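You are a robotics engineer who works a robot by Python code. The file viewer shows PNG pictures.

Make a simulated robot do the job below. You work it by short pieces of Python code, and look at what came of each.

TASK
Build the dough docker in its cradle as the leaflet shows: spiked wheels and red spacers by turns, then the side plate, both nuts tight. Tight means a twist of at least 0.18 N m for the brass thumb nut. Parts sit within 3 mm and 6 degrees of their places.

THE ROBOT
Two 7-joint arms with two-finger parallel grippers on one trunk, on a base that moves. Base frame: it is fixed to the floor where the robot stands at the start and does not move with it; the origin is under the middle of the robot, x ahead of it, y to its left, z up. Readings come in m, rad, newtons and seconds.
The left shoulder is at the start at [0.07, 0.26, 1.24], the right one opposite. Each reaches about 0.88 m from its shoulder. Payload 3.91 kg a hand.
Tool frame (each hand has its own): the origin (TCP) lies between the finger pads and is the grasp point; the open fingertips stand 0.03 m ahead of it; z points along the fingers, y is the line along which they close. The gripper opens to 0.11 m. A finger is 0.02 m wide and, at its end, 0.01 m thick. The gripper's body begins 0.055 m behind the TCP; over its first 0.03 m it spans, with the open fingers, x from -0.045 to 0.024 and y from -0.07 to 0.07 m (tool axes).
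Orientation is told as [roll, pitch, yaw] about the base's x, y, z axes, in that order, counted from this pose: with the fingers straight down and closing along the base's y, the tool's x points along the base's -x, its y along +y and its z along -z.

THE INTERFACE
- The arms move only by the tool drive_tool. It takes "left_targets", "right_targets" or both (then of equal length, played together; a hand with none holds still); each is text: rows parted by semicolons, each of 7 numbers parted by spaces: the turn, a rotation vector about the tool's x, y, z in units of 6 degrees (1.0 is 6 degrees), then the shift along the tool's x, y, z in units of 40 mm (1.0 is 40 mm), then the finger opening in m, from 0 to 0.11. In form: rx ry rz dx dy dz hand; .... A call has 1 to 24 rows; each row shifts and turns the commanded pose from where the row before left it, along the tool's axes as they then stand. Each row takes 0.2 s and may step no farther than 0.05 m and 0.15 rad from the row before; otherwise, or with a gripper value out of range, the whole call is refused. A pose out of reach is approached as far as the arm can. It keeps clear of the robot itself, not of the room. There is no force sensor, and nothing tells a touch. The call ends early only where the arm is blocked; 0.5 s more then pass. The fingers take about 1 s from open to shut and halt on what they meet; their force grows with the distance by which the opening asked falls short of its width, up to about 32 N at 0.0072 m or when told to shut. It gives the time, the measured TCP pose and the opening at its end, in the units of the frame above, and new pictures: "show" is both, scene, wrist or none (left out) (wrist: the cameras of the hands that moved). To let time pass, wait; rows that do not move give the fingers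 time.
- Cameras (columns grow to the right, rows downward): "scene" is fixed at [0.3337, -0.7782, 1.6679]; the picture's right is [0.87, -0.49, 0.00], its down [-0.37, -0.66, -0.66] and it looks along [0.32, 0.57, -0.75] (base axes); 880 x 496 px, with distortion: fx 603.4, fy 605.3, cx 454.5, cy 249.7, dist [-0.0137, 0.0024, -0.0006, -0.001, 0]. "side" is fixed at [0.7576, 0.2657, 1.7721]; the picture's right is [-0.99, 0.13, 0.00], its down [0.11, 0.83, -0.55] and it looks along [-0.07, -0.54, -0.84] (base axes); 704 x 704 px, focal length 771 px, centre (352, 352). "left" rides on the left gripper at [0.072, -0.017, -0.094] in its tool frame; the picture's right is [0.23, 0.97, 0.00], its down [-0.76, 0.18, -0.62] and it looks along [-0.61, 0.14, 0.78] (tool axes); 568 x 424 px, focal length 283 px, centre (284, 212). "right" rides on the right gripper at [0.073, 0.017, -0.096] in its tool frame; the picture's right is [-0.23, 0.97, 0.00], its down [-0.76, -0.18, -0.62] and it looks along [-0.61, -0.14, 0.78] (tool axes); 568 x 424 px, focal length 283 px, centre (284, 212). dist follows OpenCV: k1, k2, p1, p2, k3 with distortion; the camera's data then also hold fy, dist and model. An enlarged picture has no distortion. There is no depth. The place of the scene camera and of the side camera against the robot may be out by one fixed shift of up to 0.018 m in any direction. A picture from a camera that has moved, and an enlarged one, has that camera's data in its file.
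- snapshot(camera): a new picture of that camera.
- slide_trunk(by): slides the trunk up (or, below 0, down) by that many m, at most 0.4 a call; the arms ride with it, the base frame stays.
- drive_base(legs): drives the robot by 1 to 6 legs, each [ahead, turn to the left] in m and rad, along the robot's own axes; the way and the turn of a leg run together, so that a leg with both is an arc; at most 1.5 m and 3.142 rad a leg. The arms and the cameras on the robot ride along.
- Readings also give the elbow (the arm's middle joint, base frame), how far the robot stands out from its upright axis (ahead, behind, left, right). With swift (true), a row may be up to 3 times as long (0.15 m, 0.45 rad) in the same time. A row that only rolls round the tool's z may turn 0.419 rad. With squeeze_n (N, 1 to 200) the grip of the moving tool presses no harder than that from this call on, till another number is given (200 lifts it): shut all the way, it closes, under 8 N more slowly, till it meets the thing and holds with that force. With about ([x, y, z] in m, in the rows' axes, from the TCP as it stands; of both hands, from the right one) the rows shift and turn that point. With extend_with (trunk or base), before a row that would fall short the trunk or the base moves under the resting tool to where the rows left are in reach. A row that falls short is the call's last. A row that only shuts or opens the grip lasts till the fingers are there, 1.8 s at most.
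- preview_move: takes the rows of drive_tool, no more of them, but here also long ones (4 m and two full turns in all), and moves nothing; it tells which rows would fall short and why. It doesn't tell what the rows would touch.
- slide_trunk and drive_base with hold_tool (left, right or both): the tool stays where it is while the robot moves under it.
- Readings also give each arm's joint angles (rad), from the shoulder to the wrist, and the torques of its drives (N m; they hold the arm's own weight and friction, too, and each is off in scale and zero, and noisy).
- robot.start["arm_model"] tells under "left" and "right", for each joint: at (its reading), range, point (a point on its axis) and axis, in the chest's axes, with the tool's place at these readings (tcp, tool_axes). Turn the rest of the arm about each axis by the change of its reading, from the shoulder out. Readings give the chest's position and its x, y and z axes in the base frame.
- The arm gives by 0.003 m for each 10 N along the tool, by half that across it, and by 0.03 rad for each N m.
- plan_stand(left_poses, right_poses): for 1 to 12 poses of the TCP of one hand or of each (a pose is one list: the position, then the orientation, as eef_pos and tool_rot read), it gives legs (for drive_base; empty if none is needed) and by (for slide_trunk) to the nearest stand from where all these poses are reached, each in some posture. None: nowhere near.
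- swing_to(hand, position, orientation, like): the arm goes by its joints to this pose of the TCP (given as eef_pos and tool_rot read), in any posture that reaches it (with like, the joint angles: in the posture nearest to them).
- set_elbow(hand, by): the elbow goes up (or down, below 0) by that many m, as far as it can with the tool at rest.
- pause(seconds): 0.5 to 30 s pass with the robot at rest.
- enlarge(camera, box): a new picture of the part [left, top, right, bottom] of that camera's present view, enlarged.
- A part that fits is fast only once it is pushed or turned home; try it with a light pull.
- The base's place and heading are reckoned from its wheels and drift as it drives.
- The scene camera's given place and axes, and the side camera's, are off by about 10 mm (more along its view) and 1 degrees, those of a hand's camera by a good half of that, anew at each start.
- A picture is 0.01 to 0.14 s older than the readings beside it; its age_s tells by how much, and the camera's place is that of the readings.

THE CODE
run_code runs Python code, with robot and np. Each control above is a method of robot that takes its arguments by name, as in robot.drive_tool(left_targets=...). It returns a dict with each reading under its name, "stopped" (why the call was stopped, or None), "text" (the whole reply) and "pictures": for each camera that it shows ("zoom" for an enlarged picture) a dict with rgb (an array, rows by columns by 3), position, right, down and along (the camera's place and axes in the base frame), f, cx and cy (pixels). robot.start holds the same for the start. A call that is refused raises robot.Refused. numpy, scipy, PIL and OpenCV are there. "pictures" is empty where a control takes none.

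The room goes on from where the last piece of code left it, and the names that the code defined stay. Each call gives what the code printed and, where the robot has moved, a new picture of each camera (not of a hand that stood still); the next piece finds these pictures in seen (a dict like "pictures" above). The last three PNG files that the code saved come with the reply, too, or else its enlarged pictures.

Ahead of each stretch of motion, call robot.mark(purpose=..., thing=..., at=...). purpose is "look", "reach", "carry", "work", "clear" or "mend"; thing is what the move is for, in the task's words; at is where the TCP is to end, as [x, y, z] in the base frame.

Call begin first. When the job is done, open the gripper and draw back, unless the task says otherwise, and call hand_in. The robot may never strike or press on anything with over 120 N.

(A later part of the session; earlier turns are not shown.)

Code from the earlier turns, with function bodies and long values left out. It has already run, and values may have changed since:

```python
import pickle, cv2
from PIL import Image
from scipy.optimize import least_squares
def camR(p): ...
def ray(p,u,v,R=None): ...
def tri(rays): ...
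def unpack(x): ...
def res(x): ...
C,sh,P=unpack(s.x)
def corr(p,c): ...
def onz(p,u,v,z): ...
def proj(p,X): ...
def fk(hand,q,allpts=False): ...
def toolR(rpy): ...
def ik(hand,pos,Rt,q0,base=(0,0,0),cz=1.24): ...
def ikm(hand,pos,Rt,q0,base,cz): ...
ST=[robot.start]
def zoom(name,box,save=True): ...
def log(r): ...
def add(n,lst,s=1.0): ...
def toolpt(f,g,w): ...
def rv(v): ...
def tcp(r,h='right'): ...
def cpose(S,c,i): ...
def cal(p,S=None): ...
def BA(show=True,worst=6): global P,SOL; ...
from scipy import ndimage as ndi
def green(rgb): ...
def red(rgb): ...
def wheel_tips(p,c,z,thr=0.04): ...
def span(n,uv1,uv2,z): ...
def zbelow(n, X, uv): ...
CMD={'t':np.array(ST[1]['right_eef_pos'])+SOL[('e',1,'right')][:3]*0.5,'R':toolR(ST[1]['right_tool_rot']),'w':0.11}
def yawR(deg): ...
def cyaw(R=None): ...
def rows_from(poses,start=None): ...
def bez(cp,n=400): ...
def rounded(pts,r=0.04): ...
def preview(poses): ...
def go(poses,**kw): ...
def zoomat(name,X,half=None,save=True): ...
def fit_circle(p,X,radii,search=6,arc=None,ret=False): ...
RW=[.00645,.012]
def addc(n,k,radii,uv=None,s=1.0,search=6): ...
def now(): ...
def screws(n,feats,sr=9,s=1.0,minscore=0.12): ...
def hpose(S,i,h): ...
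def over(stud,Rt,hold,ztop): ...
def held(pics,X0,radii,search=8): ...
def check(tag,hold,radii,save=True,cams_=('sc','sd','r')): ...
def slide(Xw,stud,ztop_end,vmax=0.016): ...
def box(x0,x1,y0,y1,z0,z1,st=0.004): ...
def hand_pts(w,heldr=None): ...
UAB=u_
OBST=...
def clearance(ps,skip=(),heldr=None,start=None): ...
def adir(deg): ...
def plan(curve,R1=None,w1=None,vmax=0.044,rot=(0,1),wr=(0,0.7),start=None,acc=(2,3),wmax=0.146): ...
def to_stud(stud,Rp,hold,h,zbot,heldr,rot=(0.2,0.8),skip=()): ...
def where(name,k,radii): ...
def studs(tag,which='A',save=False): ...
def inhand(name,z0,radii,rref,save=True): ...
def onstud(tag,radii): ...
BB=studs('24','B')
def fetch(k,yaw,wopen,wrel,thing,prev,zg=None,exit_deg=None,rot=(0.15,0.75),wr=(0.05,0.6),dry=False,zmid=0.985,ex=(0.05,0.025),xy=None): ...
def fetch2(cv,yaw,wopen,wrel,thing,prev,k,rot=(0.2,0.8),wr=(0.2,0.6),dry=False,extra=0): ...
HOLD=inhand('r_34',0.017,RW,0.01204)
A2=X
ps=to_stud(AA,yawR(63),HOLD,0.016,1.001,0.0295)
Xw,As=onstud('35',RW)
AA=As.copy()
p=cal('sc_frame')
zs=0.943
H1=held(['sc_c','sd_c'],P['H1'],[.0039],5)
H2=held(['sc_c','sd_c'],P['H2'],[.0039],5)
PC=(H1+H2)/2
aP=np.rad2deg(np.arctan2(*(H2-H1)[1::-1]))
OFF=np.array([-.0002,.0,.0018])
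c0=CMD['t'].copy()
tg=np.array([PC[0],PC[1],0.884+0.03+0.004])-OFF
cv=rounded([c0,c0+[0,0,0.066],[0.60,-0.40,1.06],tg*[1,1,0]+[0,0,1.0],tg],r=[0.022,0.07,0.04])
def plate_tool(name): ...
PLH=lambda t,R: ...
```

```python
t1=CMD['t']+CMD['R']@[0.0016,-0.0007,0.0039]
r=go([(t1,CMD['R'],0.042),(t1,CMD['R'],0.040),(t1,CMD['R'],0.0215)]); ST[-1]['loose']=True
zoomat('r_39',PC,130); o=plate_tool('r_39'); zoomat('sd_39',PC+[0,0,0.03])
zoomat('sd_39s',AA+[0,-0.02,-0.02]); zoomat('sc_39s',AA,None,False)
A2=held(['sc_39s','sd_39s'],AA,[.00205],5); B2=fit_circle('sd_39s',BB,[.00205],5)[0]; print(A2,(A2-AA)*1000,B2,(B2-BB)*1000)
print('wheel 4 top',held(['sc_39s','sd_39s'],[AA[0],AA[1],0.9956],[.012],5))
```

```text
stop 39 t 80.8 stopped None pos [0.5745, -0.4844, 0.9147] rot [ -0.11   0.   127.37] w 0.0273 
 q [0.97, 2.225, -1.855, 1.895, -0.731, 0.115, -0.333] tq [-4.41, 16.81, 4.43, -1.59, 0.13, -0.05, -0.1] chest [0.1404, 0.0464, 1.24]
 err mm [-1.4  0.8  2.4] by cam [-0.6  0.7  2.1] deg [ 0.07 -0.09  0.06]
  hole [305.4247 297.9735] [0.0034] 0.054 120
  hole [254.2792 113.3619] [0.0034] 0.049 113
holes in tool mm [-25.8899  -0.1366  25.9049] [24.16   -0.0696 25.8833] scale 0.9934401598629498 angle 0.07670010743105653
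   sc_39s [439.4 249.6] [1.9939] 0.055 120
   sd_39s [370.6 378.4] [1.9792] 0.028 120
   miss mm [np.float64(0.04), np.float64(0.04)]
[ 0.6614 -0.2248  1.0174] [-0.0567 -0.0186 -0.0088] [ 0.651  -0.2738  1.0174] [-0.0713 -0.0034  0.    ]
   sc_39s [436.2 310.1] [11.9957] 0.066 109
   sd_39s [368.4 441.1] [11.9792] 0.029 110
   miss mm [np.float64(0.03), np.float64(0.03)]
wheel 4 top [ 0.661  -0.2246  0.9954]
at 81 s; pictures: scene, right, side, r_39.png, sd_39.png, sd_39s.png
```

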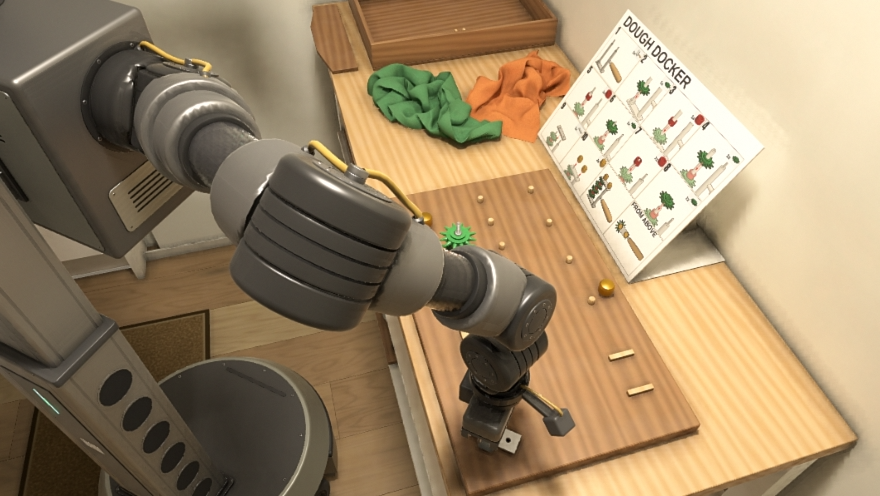

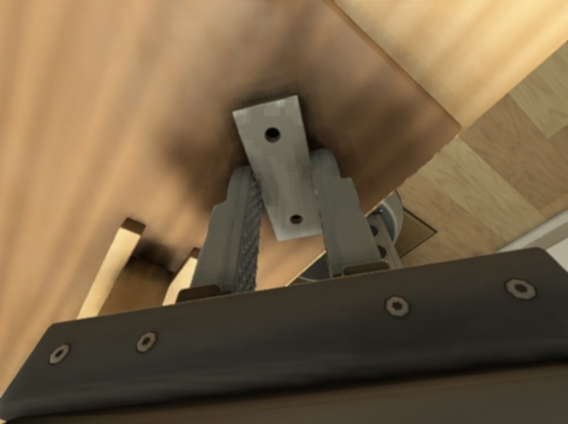

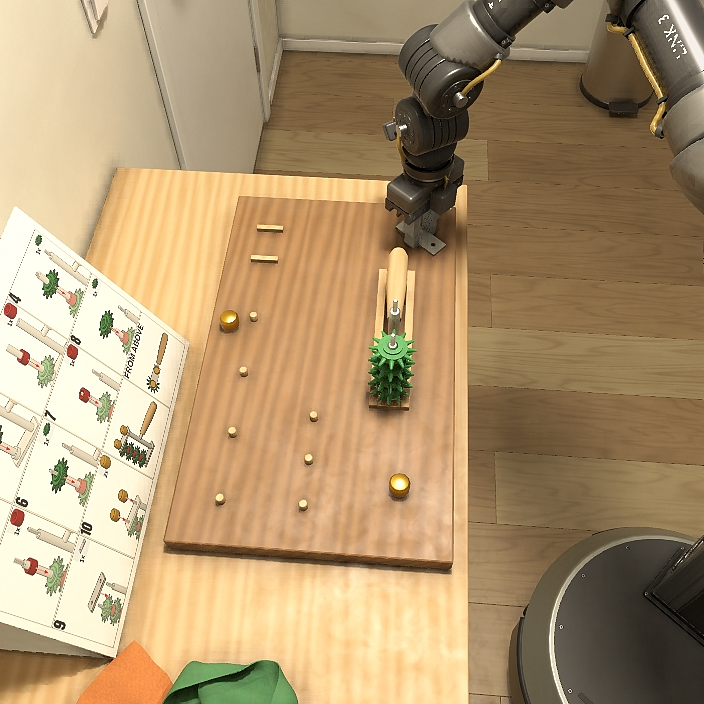

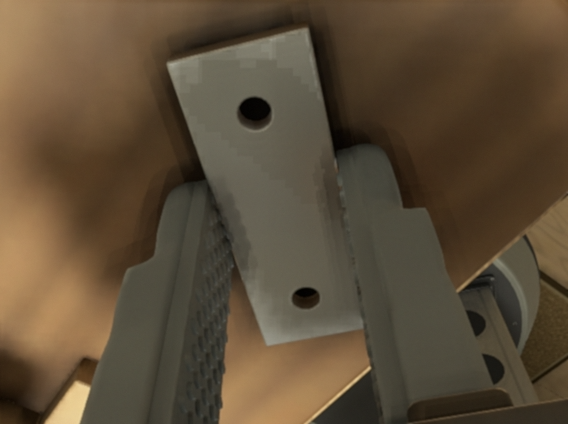

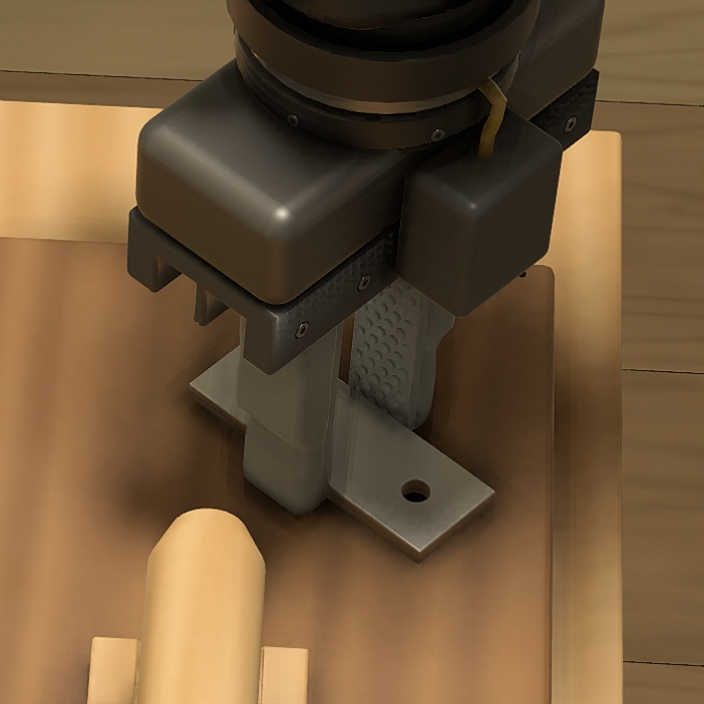

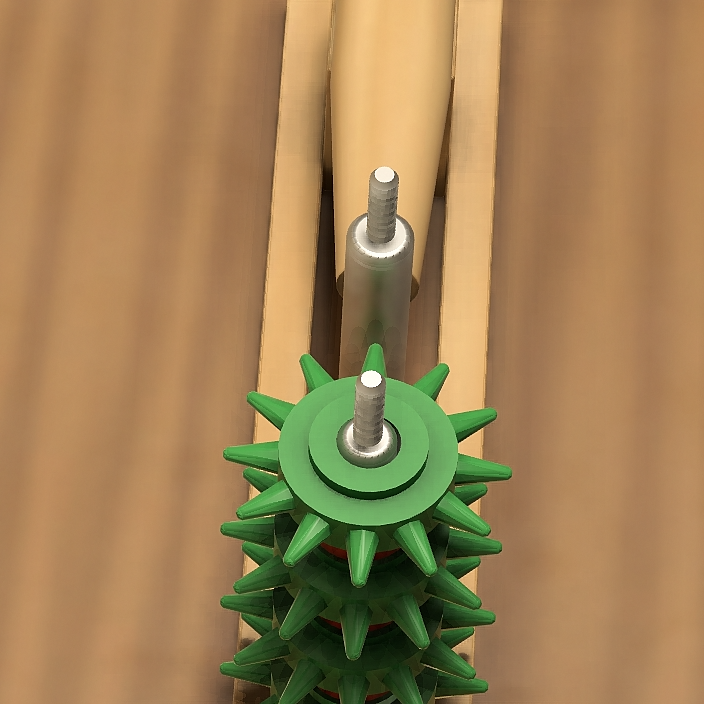

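```python
AA,BB=A2.copy(),B2.copy()
HOLD=(o[0]+o[1])/2; HO=o
aAB=np.rad2deg(np.arctan2(*(BB-AA)[1::-1]))+180; print(aAB)
Rp=yawR(aAB+0.07); MID=(AA+BB)/2
OFF=np.array([-.0003,.0006,.0022])
end=over(MID,Rp,HOLD,MID[2]+0.004+0.004)-OFF; c0=CMD['t'].copy(); zt=end[2]+0.018
cv=rounded([c0,c0+[0,0,0.05],[0.605,-0.40,zt],end*[1,1,0]+[0,0,zt],end],r=[0.03,0.06,0.018])
ps=plan(cv,Rp,rot=(0.2,0.85),acc=(2,3)); ps+=[ps[-1]]
_hp=hand_pts
hand_pts=lambda w,heldr=None: np.concatenate([_hp(w),box(-.04,.039,-.014,.014,.026,.03)])
clearance(ps); hand_pts=_hp
print([tuple(np.round((p_[0]-MID)*1000).astype(int).tolist()) for p_ in ps])
robot.mark(purpose='carry',thing='side plate',at=[float(MID[0]),float(MID[1]),1.027])
r=go(ps); ST[-1]['loose']=True
t,R=now(); zoomat('sc_40',MID+[0,0,0.02]); zoomat('sd_40',MID+[0,0,0.02]); zoomat('r_40',t+R@HOLD,130)
PLH=lambda t,R:(t+R@HO[0],t+R@HO[1])
o=plate_tool('r_40')
```

```text
78.06968391062286
clear h13:15 h13:28 h13:31 h13:21 h13:29 h12:49 h9:64 Bs:44 Bs:21 Bs:20 As:18 As:6 As:2 As:2
[(-80, -236, -94), (-80, -234, -68), (-74, -217, -32), (-66, -195, -5), (-60, -175, 17), (-52, -154, 34), (-44, -130, 44), (-35, -104, 49), (-25, -74, 50), (-13, -38, 50), (-3, -11, 48), (0, -2, 36), (0, -1, 32), (0, -1, 32)]
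stop 40 t 83.9 stopped None pos [0.6579, -0.2482, 1.0515] rot [ 0.06 -0.29 77.98] w 0.0271 
 q [0.459, 2.101, -0.686, 2.349, -1.117, 0.22, 1.398] tq [1.96, 23.9, 5.03, -1.18, 0.0, -0.06, -0.1] chest [0.1403, 0.0466, 1.2419]
 err mm [1.7 2.5 2.4] by cam [-0.5  1.2  1.8] deg [ 0.29 -0.   -0.16]
  hole [256.1122 241.6916] [0.0036] 0.133 39
  hole [256.4748 108.6183] [0.0037] 0.044 115
holes in tool mm [-49.7033 -21.3154  88.9941] [-1.3789 -8.2869 89.115 ] scale 1.5290932248029327 angle 15.088522618600244
at 84 s; pictures: scene, right, side, sc_40.png, sd_40.png, r_40.png
```

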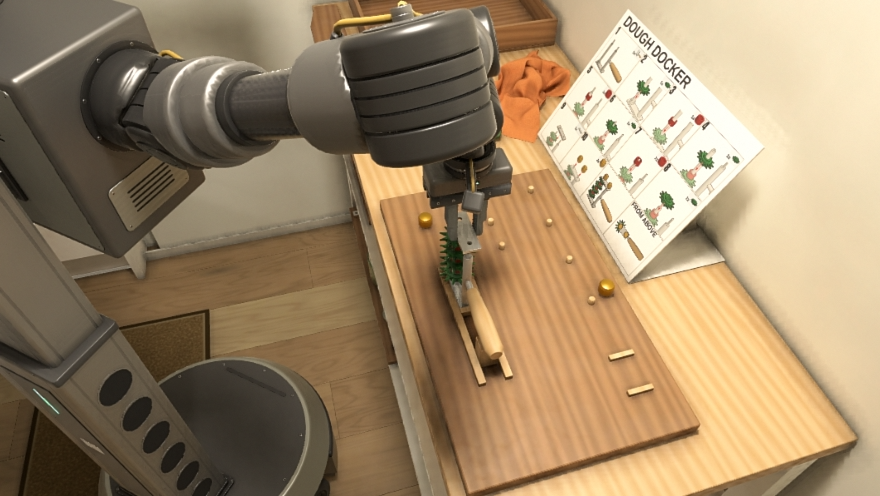

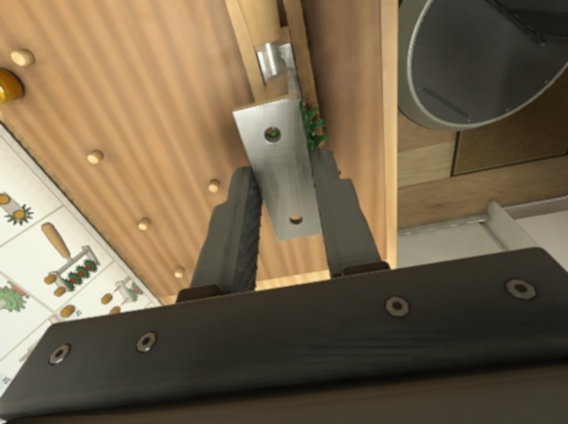

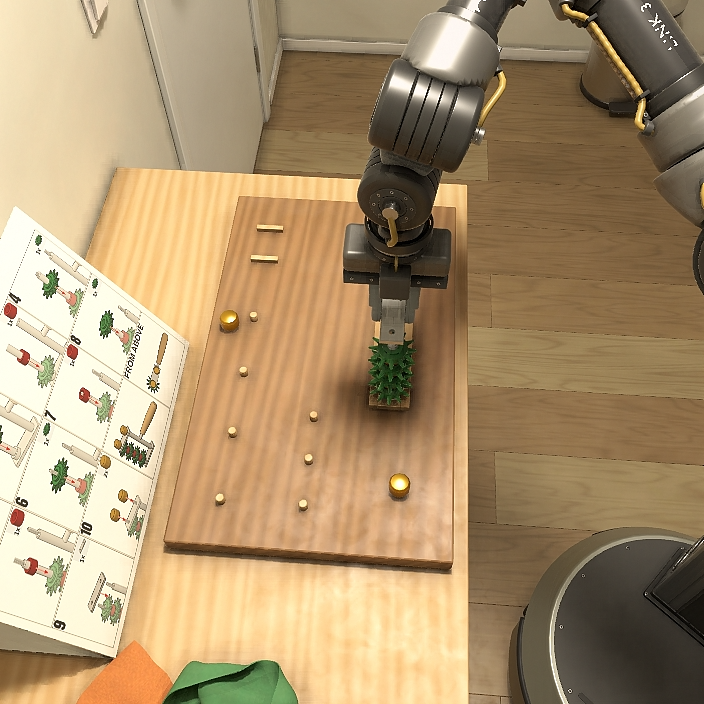

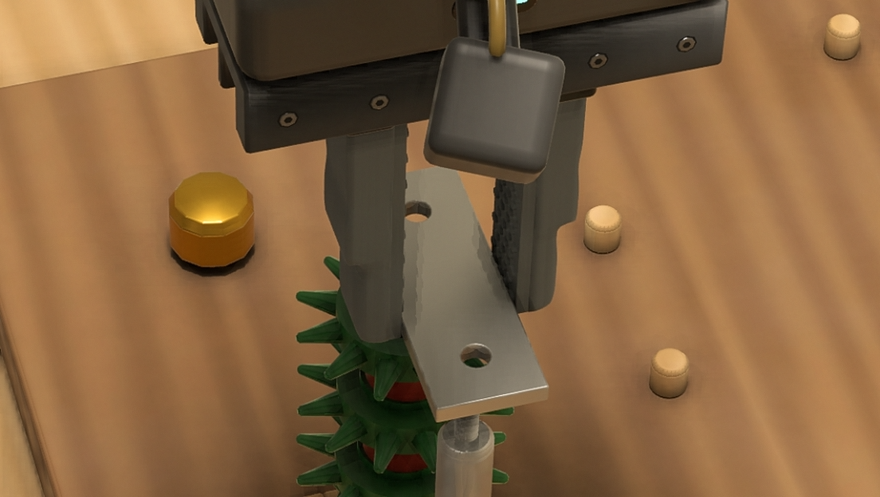

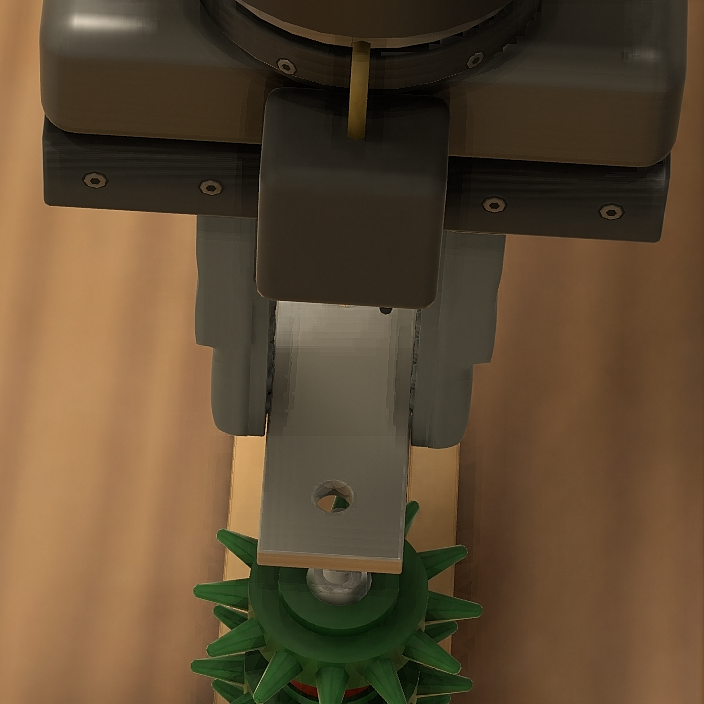

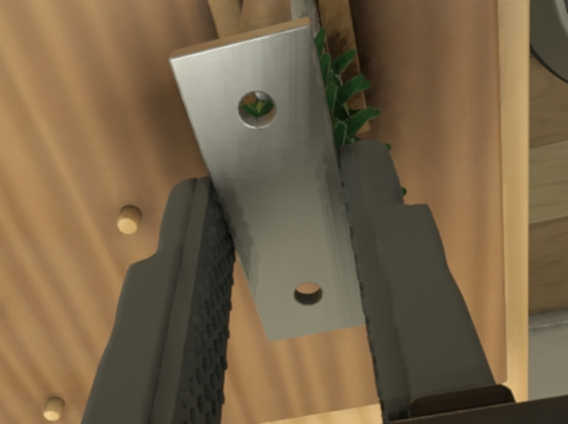

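```python
def refine(n,uv,z,rad=.0037):
    p=cal(n); X,uv2,r_,e,m=fit_circle(p,onz(p,*uv,z),[rad],3); print(n,uv,np.round(uv2,1),r_,round(e,3),m); return uv2
ob=[('sc_40',[-.02504,0,0],refine('sc_40',(417,211),1.0255),1.5),('sc_40',[.02504,0,0],refine('sc_40',(476.5,355.5),1.0255),.7),('sd_40',[-.02504,0,0],refine('sd_40',(333.5,496.5),1.0255),.7),
    ('sc_40',[.0388,-.0137,0],(436,408),2),('sc_40',[.0388,.0137,0],(549,386),2),('sd_40',[-.0388,.0137,0],(258,552),2),('sd_40',[-.0388,-.0137,0],(403,560),2)]
def fp(x):
    R=rv([0,0,x[3]])@rv([x[4],x[5],0]); return np.concatenate([(proj(cal(n),x[:3]+R@np.array(q))-uv)/s for n,q,uv,s in ob]+[x[4:]/0.01])
s=least_squares(fp,[MID[0],MID[1],1.0255,np.deg2rad(258),0,0],x_scale=.001); x=s.x; print(x[:3],np.rad2deg(x[3:]),np.round(s.fun,1))
Rx=rv([0,0,x[3]])@rv([x[4],x[5],0])
print('hole-stud mm',(x[:3]+Rx@[-.02504,0,0]-AA)*1000,(x[:3]+Rx@[.02504,0,0]-BB)*1000,'actual-cmd',(x[:3]-CMD['R']@HOLD-CMD['t'])*1000)
```

```text
sc_40 (417, 211) [416.1 211.1] [0.0036] 0.071 98
sc_40 (476.5, 355.5) [475.7 355.9] [0.0036] 0.071 114
sd_40 (333.5, 496.5) [332.2 496.6] [0.0036] 0.063 110
[ 0.658  -0.249   1.0246] [257.9237  -0.1079   0.0602] [ 0.4  0.1  0.2 -0.2  0.9  0.3  0.7  0.3 -0.6  0.  -0.1 -0.6 -1.6  0.  -0.2  0.1]
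hole-stud mm [1.9134 0.2451 7.2093] [1.7859 0.2595 7.2306] actual-cmd [1.5497 0.8523 1.42  ]
at 84 s; pictures: none, as the robot has not moved
```

```python
t1=CMD['t']+[-0.0017,-0.00025,-0.002]; R1=rv([0,0,np.deg2rad(0.1)])@CMD['R']
r=go([(t1,R1,CMD['w']),(t1,R1,CMD['w'])]); ST[-1]['loose']=True
zoomat('sc_41',MID+[0,0,0.02]); zoomat('sd_41',MID+[0,0,0.02])
def platefit(tag,x0):
    global ob
    R=rv([0,0,x0[3]]); ob=[]
    for c,q,sg in(('sc',-.02504,1.5),('sc',.02504,.7),('sd',-.02504,.7)):
        n=c+'_'+tag; p=cal(n); X,uv,r_,e,m=fit_circle(p,x0[:3]+R@[q,0,0],[.0036],6); print(n,np.round(uv,1),r_,round(e,3),m); ob.append((n,[q,0,0],uv,sg))
    x=least_squares(fp,x0,x_scale=.001); print(np.round(x.fun,1)); x=x.x; Rx=rv([0,0,x[3]])@rv([x[4],x[5],0])
    print(x[:3],np.rad2deg(x[3:]),'hole-stud mm',(x[:3]+Rx@[-.02504,0,0]-AA)*1000,(x[:3]+Rx@[.02504,0,0]-BB)*1000,'actual-cmd',(x[:3]-CMD['R']@HOLD-CMD['t'])*1000); return x
x=platefit('41',x+[-0.0017,-0.00025,-0.002,0,0,0])
```

```text
stop 41 t 84.6 stopped None pos [0.6559, -0.2502, 1.0494] rot [ 0.06 -0.29 78.09] w 0.0271 
 q [0.463, 2.1, -0.698, 2.354, -1.114, 0.211, 1.398] tq [1.81, 22.48, 5.49, -1.11, -0.03, -0.08, -0.06] chest [0.1403, 0.0464, 1.2419]
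 err mm [1.4 0.8 2.3] by cam [-0.4  1.3  2. ] deg [ 0.29 -0.   -0.15]
sc_41 [413.7 220.8] [0.0033] 0.098 109
sc_41 [471.6 366.5] [0.0036] 0.063 120
sd_41 [339.  499.4] [0.0036] 0.062 105
[-0.4  0.4 -0.  -0.2 -0.2 -0.1  0.   0.3]
[ 0.6566 -0.2498  1.0223] [257.8167   0.       0.1718] hole-stud mm [ 0.5305 -0.5215  4.9743] [ 0.3117 -0.4873  4.898 ] actual-cmd [1.8225 0.3451 1.1361]
at 85 s; pictures: scene, side, sc_41.png, sd_41.png
```

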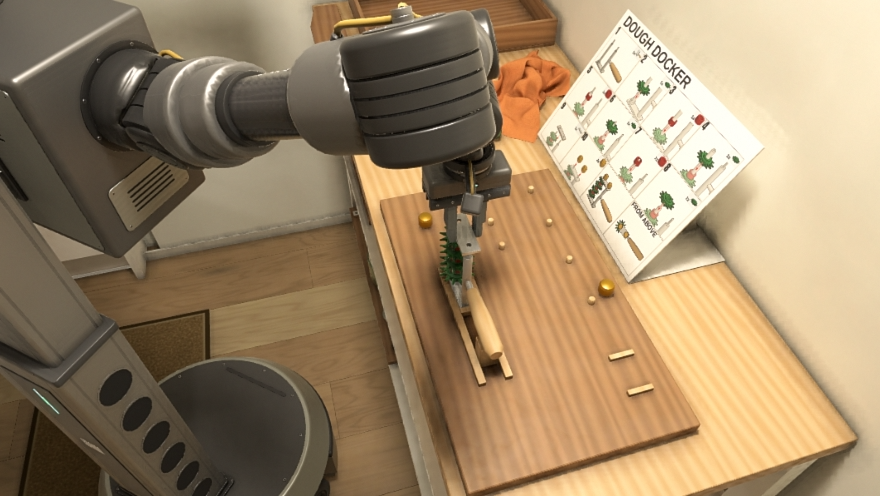

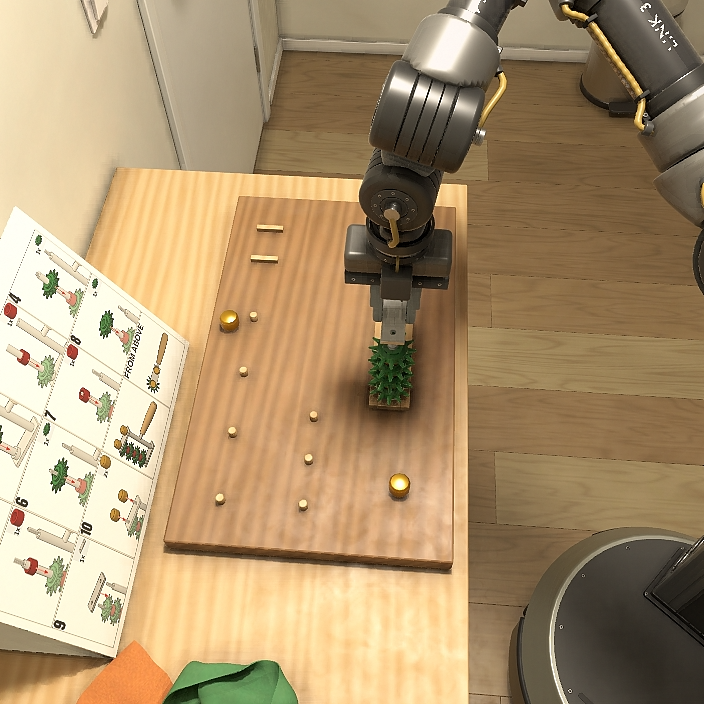

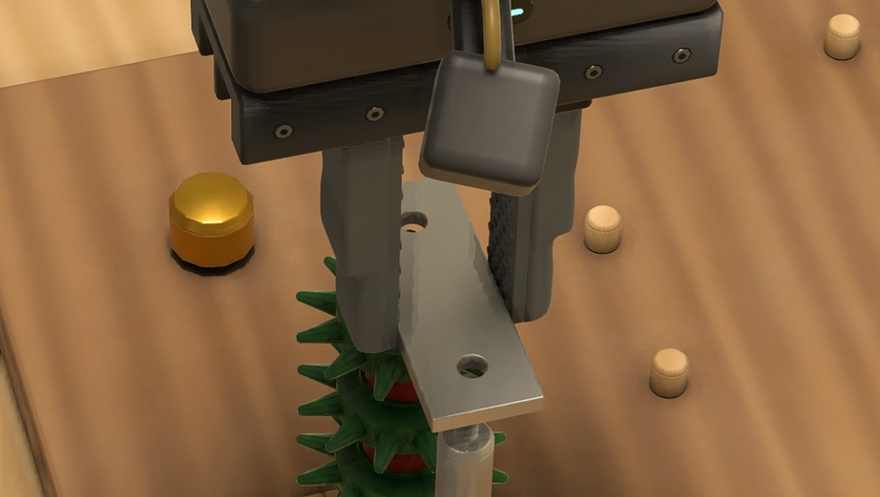

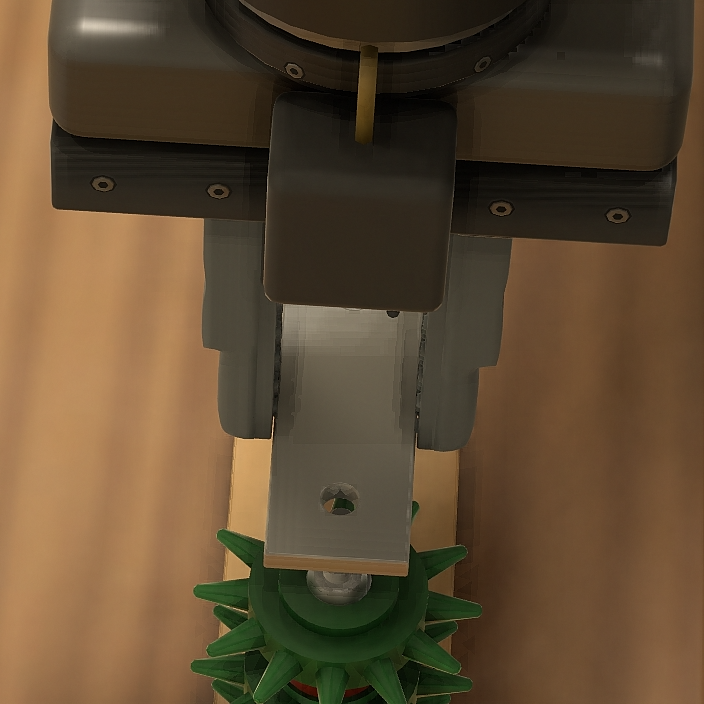

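```python
c0=CMD['t']+[-0.0004,0.00035,0]
r=go([(c0-[0,0,dz],CMD['R'],CMD['w']) for dz in (0.0005,0.002,0.0045,0.008,0.013,0.0175,0.0198,0.0203)]); ST[-1]['loose']=True
zoomat('sc_42',MID+[0,0,0.0]); zoomat('sd_42',MID+[0,0,0.0]); t,R=now(); zoomat('r_42',t+R@HOLD,130)
```

```text
stop 42 t 87.2 stopped None pos [0.6539, -0.2499, 1.0311] rot [ 0.06 -0.34 78.09] w 0.0271 
 q [0.466, 2.066, -0.756, 2.36, -1.093, 0.15, 1.395] tq [2.01, 24.77, 4.83, -0.93, -0.28, -0.12, 0.0] chest [0.1406, 0.0466, 1.2418]
 err mm [-0.2  0.7  4.3] by cam [-0.7 -1.3  0.7] deg [ 0.35 -0.01 -0.15]
at 87 s; pictures: scene, right, side, sc_42.png, sd_42.png, r_42.png
```

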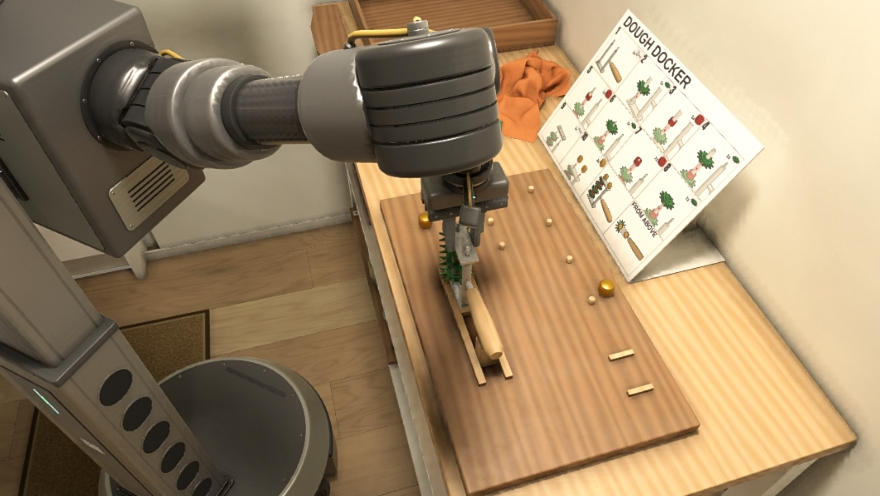

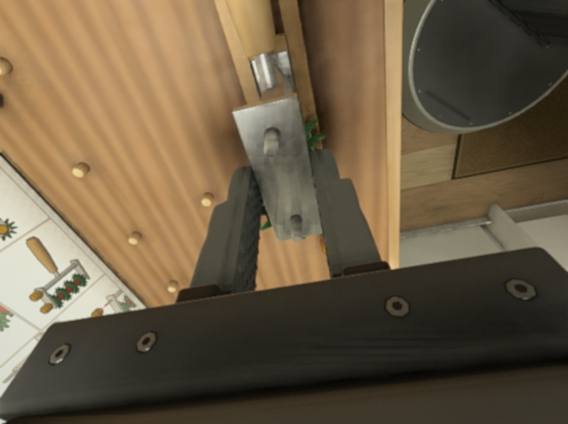

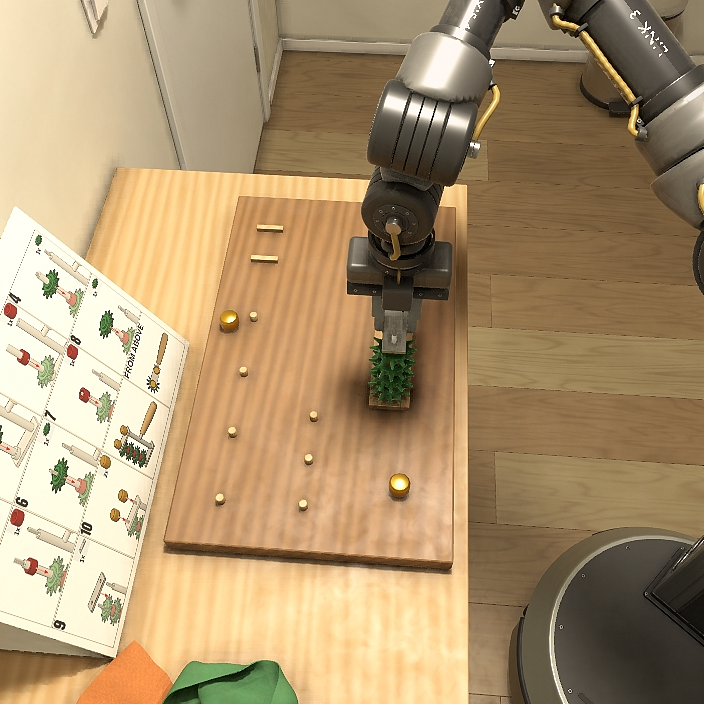

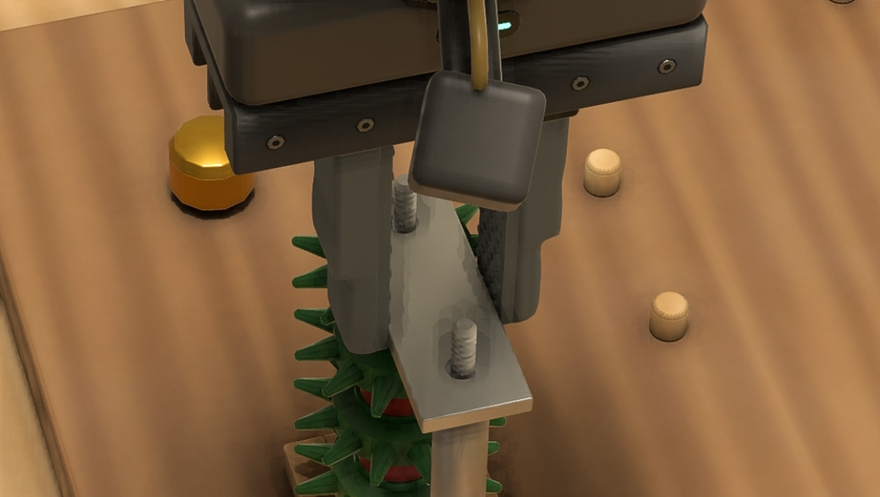

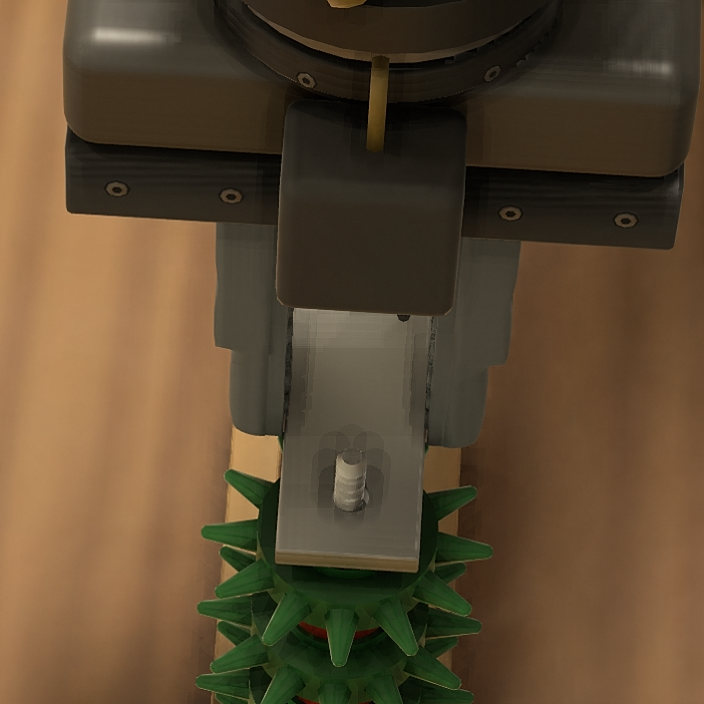

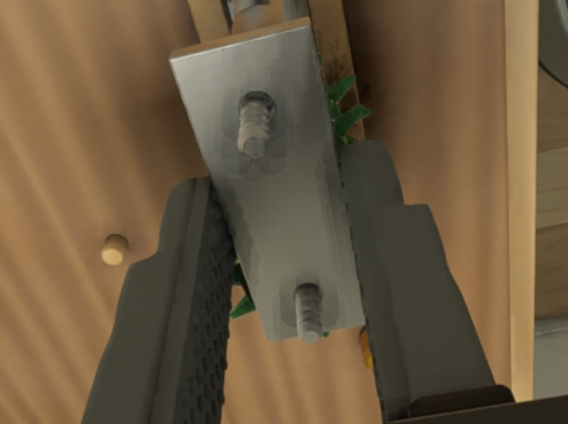

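```python
from scipy.spatial import ConvexHull
def nutpts(c,ph,g):
    R,z0,z1,R2,z2=g; a=ph+np.arange(12)*np.pi/6
    return np.concatenate([np.stack([c[0]+r_*np.cos(a),c[1]+r_*np.sin(a),np.full(12,c[2]+z)],1) for r_,z in((R,z0),(R,z1),(R2,z2))])
def gold(rgb):
    a=rgb.astype(float); return (a[...,0]-a[...,2])/(a[...,0]+a[...,2]+25)
def nut_edge(n,X,thr=0.52):
    p=cal(n); g=ndi.gaussian_filter(gold(p['rgb']),0.8); m=ndi.binary_fill_holes(ndi.binary_closing(g>thr,iterations=2))
    lab,_=ndi.label(m); uv=proj(p,X); l=lab[int(uv[1]),int(uv[0])]; m=(lab==l).astype(np.uint8)
    c=max(cv2.findContours(m,cv2.RETR_EXTERNAL,cv2.CHAIN_APPROX_NONE)[0],key=len)[:,0].astype(float); return c
def hulldist(p,pts,E):
    h=ConvexHull(proj(p,pts)); return (E@h.equations[:,:2].T+h.equations[:,2]).max(1)
NV={'N1':['sd_b','sc_a'],'N2':['sd_a','sc_b']}; NUT={}
tiles=[]
for k,ns in NV.items():
    E={n:nut_edge(n,P[k]-[0,0,.012]) for n in ns}; best=None
    for ph in np.deg2rad([0,8,15,23]):
        f=lambda x:np.concatenate([hulldist(cal(n),nutpts([x[0],x[1],0.884],x[2],x[3:]),E[n]) for n in ns]+[(x[3:]-[.0132,.003,.016,.011,.02])/.002])
        s=least_squares(f,[P[k][0],P[k][1],ph,.0132,.003,.016,.011,.02],x_scale=[.001,.001,.1]+[.001]*5,loss='cauchy',f_scale=1)
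        if best is None or s.cost<best.cost: best=s
    x=best.x; NUT[k]=x; print(k,x[:2],np.rad2deg(x[2])%30,x[3:]*1000,best.cost)
    for n in ns:
        p=cal(n); uv=proj(p,nutpts([x[0],x[1],.884],x[2],x[3:])); c=uv.mean(0).astype(int); im=np.pad(p['rgb'],((100,100),(100,100),(0,0)))[c[1]+10:c[1]+190,c[0]+10:c[0]+190]
        im=cv2.resize(im,None,fx=3,fy=3,interpolation=cv2.INTER_CUBIC).copy()
        for q in uv: cv2.circle(im,tuple(((q-c+90.5)*3).astype(int).tolist()),2,(0,0,255),-1)
        tiles.append(im)
Image.fromarray(np.vstack([np.hstack(tiles[:2]),np.hstack(tiles[2:])])).save('nuts.png')
```

```text
N1 [ 0.6706 -0.0892] 20.168088193016374 [11.9084  3.5269 16.     12.5824 18.2354] 148.42221655362948
N2 [ 0.8639 -0.3604] 27.21349561728168 [12.2928  4.2482 18.0234 11.2955 19.9804] 124.87875981302656
at 87 s; pictures: nuts.png
```

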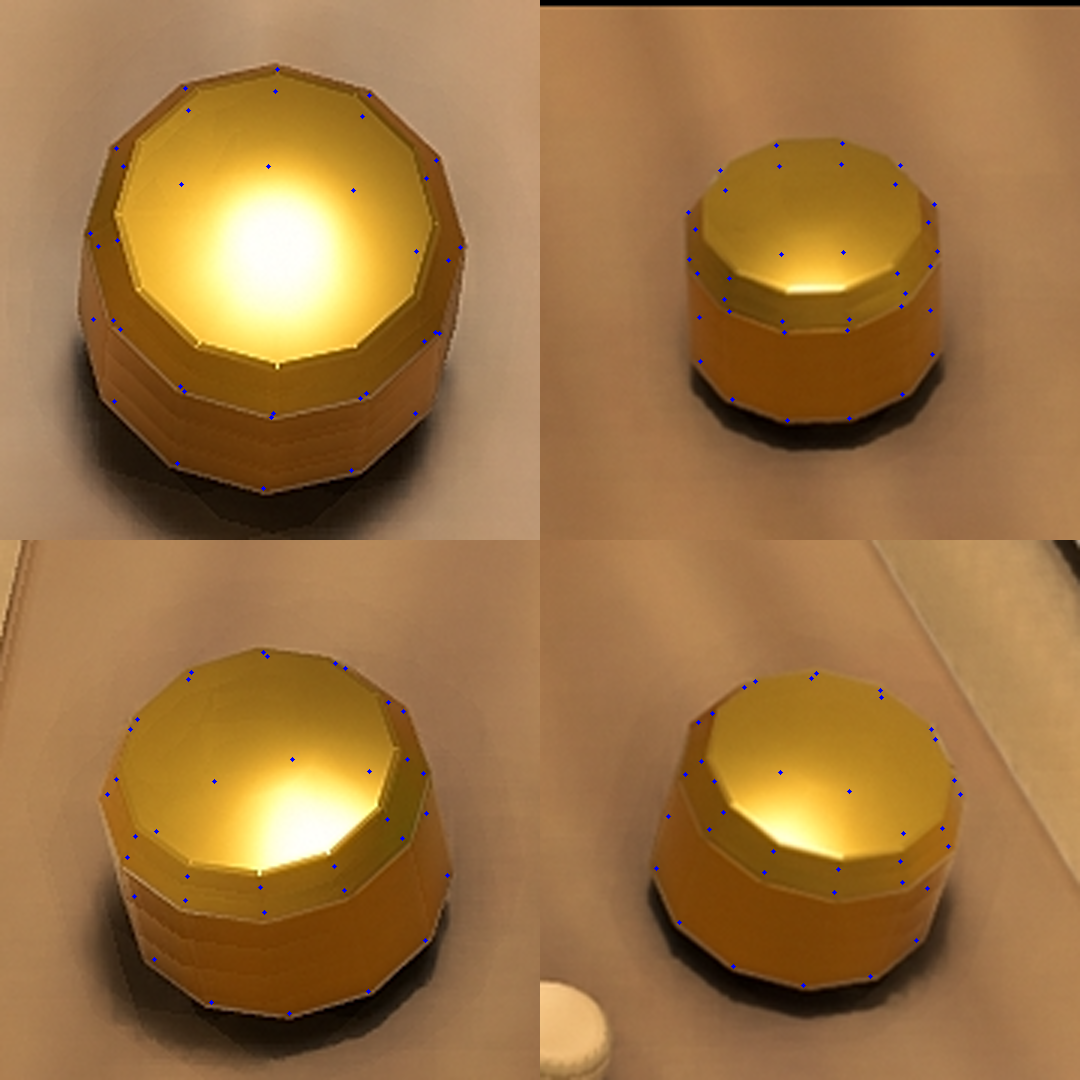

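```python
picks={('N1','sd_b',0,0):{2:[(277,365),(199,345),(138,289),(118,213),(357,347),(415,299),(437,223)],1:[(273,418),(180,393),(108,328),(366,397),(439,338),(466,246),(85,236),(276,65),(181,87),(371,93)],0:[(267,493),(175,467),(101,401),(361,473),(433,415)]},
('N1','sc_a',540,0):{2:[(788,291),(844,289),(737,274),(893,270)],1:[(784,332),(851,330),(722,313),(909,307)],0:[(785,423),(851,421),(727,401),(909,397)]},
('N2','sd_a',0,540):{2:[(260,873),(190,862),(329,852),(380,808),(398,748)],1:[(264,921),(182,912),(346,898),(406,846),(431,772)],0:[(289,1019),(208,1008),(370,995),(430,944),(454,876)]},
('N2','sc_b',540,540):{2:[(843,858),(779,843),(732,804),(903,846)],1:[(838,904),(762,885),(708,840),(909,891)],0:[(806,990),(732,970),(679,925),(877,979)]}}
PK=[]
for (k,n,ox,oy),dct in picks.items():
    x=NUT[k]; c=proj(cal(n),nutpts([x[0],x[1],.884],x[2],x[3:])).mean(0).astype(int)
    for ring,l in dct.items():
        for u,v in l: PK.append((k,n,ring,np.array([(u-ox)/3,(v-oy)/3])+c-90.5))
cs={n:cal(n) for n in('sd_b','sc_a','sd_a','sc_b')}
def f(x):
    r=[]
    for k,n,ring,uv in PK:
        y=x[:4] if k=='N1' else x[4:8]
        q=proj(cs[n],nutpts([y[0],y[1],.884+y[3]],y[2],x[8:]))[12*ring:12*ring+12]-uv; r+=list(q[np.linalg.norm(q,axis=1).argmin()])
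    return np.r_[r,x[3]/1e-5,x[7]/1e-3]
s=least_squares(f,[*NUT['N1'][:3],0,*NUT['N2'][:3],0,.013,.004,.016,.011,.021],x_scale=[.001,.001,.1,.001]*2+[.001]*5); x=s.x
NG=x[8:]; NUT={'N1':x[:3],'N2':x[4:7]}; print(x[:2],np.rad2deg(x[2])%30,x[4:6],np.rad2deg(x[6])%30,x[7],NG*1000,np.abs(s.fun).max(),np.sqrt((s.fun**2).mean()))
# plate height now, from its corners
ob=[('sc_42',[.0388,-.0137,0],(421,419),1),('sc_42',[.0388,.0137,0],(533,397),1),('sd_42',[-.0388,.0137,0],(276,549),1),('sd_42',[-.0388,-.0137,0],(420,557),1)]
s=least_squares(fp,[MID[0],MID[1],1.002,np.deg2rad(258),0,0],x_scale=.001); print(s.x[:3],np.rad2deg(s.x[3:]),s.fun)
```

```text
[ 0.6705 -0.0895] 20.49970856737514 [ 0.864  -0.3605] 27.706440647950224 6.352451915808262e-05 [12.884   4.2018 17.2413 10.7703 21.0412] 1.3888501246964609 0.5465952611772396
[ 0.654  -0.2499  1.003 ] [258.0824  -0.2816   0.0011] [ 1.5755  0.3157 -1.729  -0.3821  1.7516 -0.3395 -1.8329  0.2528 -0.4915  0.0019]
at 87 s; pictures: none, as the robot has not moved
```

```python
OBST['stack']=(P['A'],.0295,.993)
OFF=np.array([.0,.0005,.002]); ZN=0.884+0.035
c0=CMD['t']+[0,0,-0.0014]; tg=np.array([NUT['N1'][0],NUT['N1'][1],ZN])-OFF
cv=rounded([c0,c0+[0,0,0.045],[0.668,-0.13,1.062],tg*[1,1,0]+[0,0,1.0],tg],r=[0.02,0.05,0.04])
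op=[(c0,CMD['R'],CMD['w']),(c0,CMD['R'],0.040)]
ps=plan(cv,yawR(155.5),0.040,start=op[-1],rot=(0.14,0.8),acc=(2,3)); ps+=[ps[-1]]
clearance(op+ps,skip=['N1']); preview(op+ps)
```

```text
clear stack:2 stack:2 stack:6 Bs:20 As:22 As:25 As:32 As:41 stack:45 stack:47 stack:50 stack:55 stack:60 stack:52 stack:42 stack:42 stack:42 stack:42
18 rows: every row is in reach
at 87 s; pictures: scene, side
```

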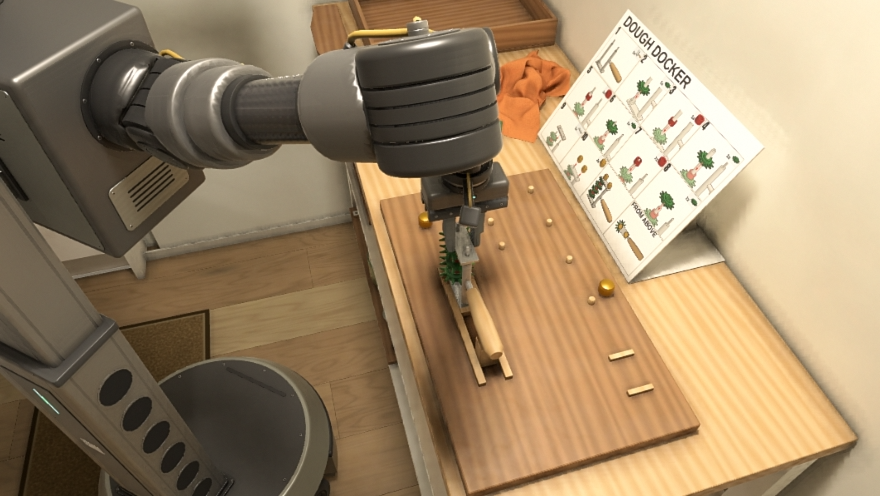

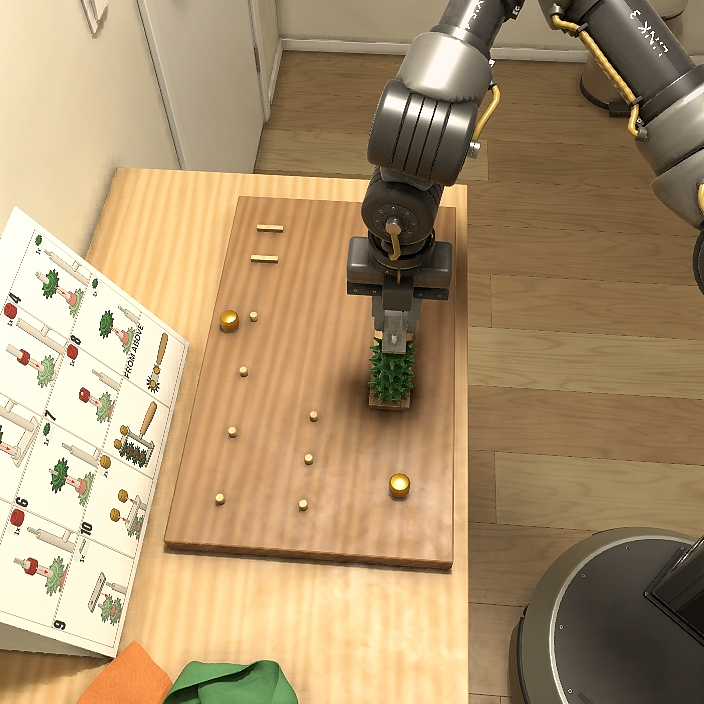

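```python
go(op); ST[-1]['loose']=True
robot.mark(purpose='reach',thing='brass thumb nut',at=[float(v) for v in tg])
go(ps); ST[-1]['loose']=True
N1c=np.array([NUT['N1'][0],NUT['N1'][1],0.884])
zoomat('r_44',N1c+[0,0,0.012],60); zoomat('sc_44',MID+[0,0,-0.02]); zoomat('sd_44',MID+[0,0,-0.02])
```

```text
stop 43 t 87.9 stopped None pos [0.6554, -0.2505, 1.0276] rot [ 0.17  0.29 78.15] w 0.0401 
 q [0.452, 2.058, -0.742, 2.356, -1.103, 0.148, 1.4] tq [1.21, 22.74, 5.64, -1.0, 0.01, -0.07, 0.01] chest [0.1405, 0.0463, 1.2419]
 err mm [1.3 0.1 2.2] by cam [-1.  -0.9  1.6] deg [-0.25  0.23 -0.09]
stop 44 t 91.3 stopped None pos [0.6704, -0.0899, 0.9178] rot [  0.17   0.11 155.44] w 0.0401 
 q [-0.908, 2.138, 0.279, 2.3, -0.817, -0.164, 0.515] tq [10.0, 11.98, 4.18, 1.01, 0.08, -0.13, -0.11] chest [0.1404, 0.0464, 1.2418]
 err mm [-0.1  0.1  0.8] by cam [-1.1  0.   1.7] deg [-0.2  -0.03 -0.06]
at 91 s; pictures: scene, right, side, r_44.png, sc_44.png, sd_44.png
```

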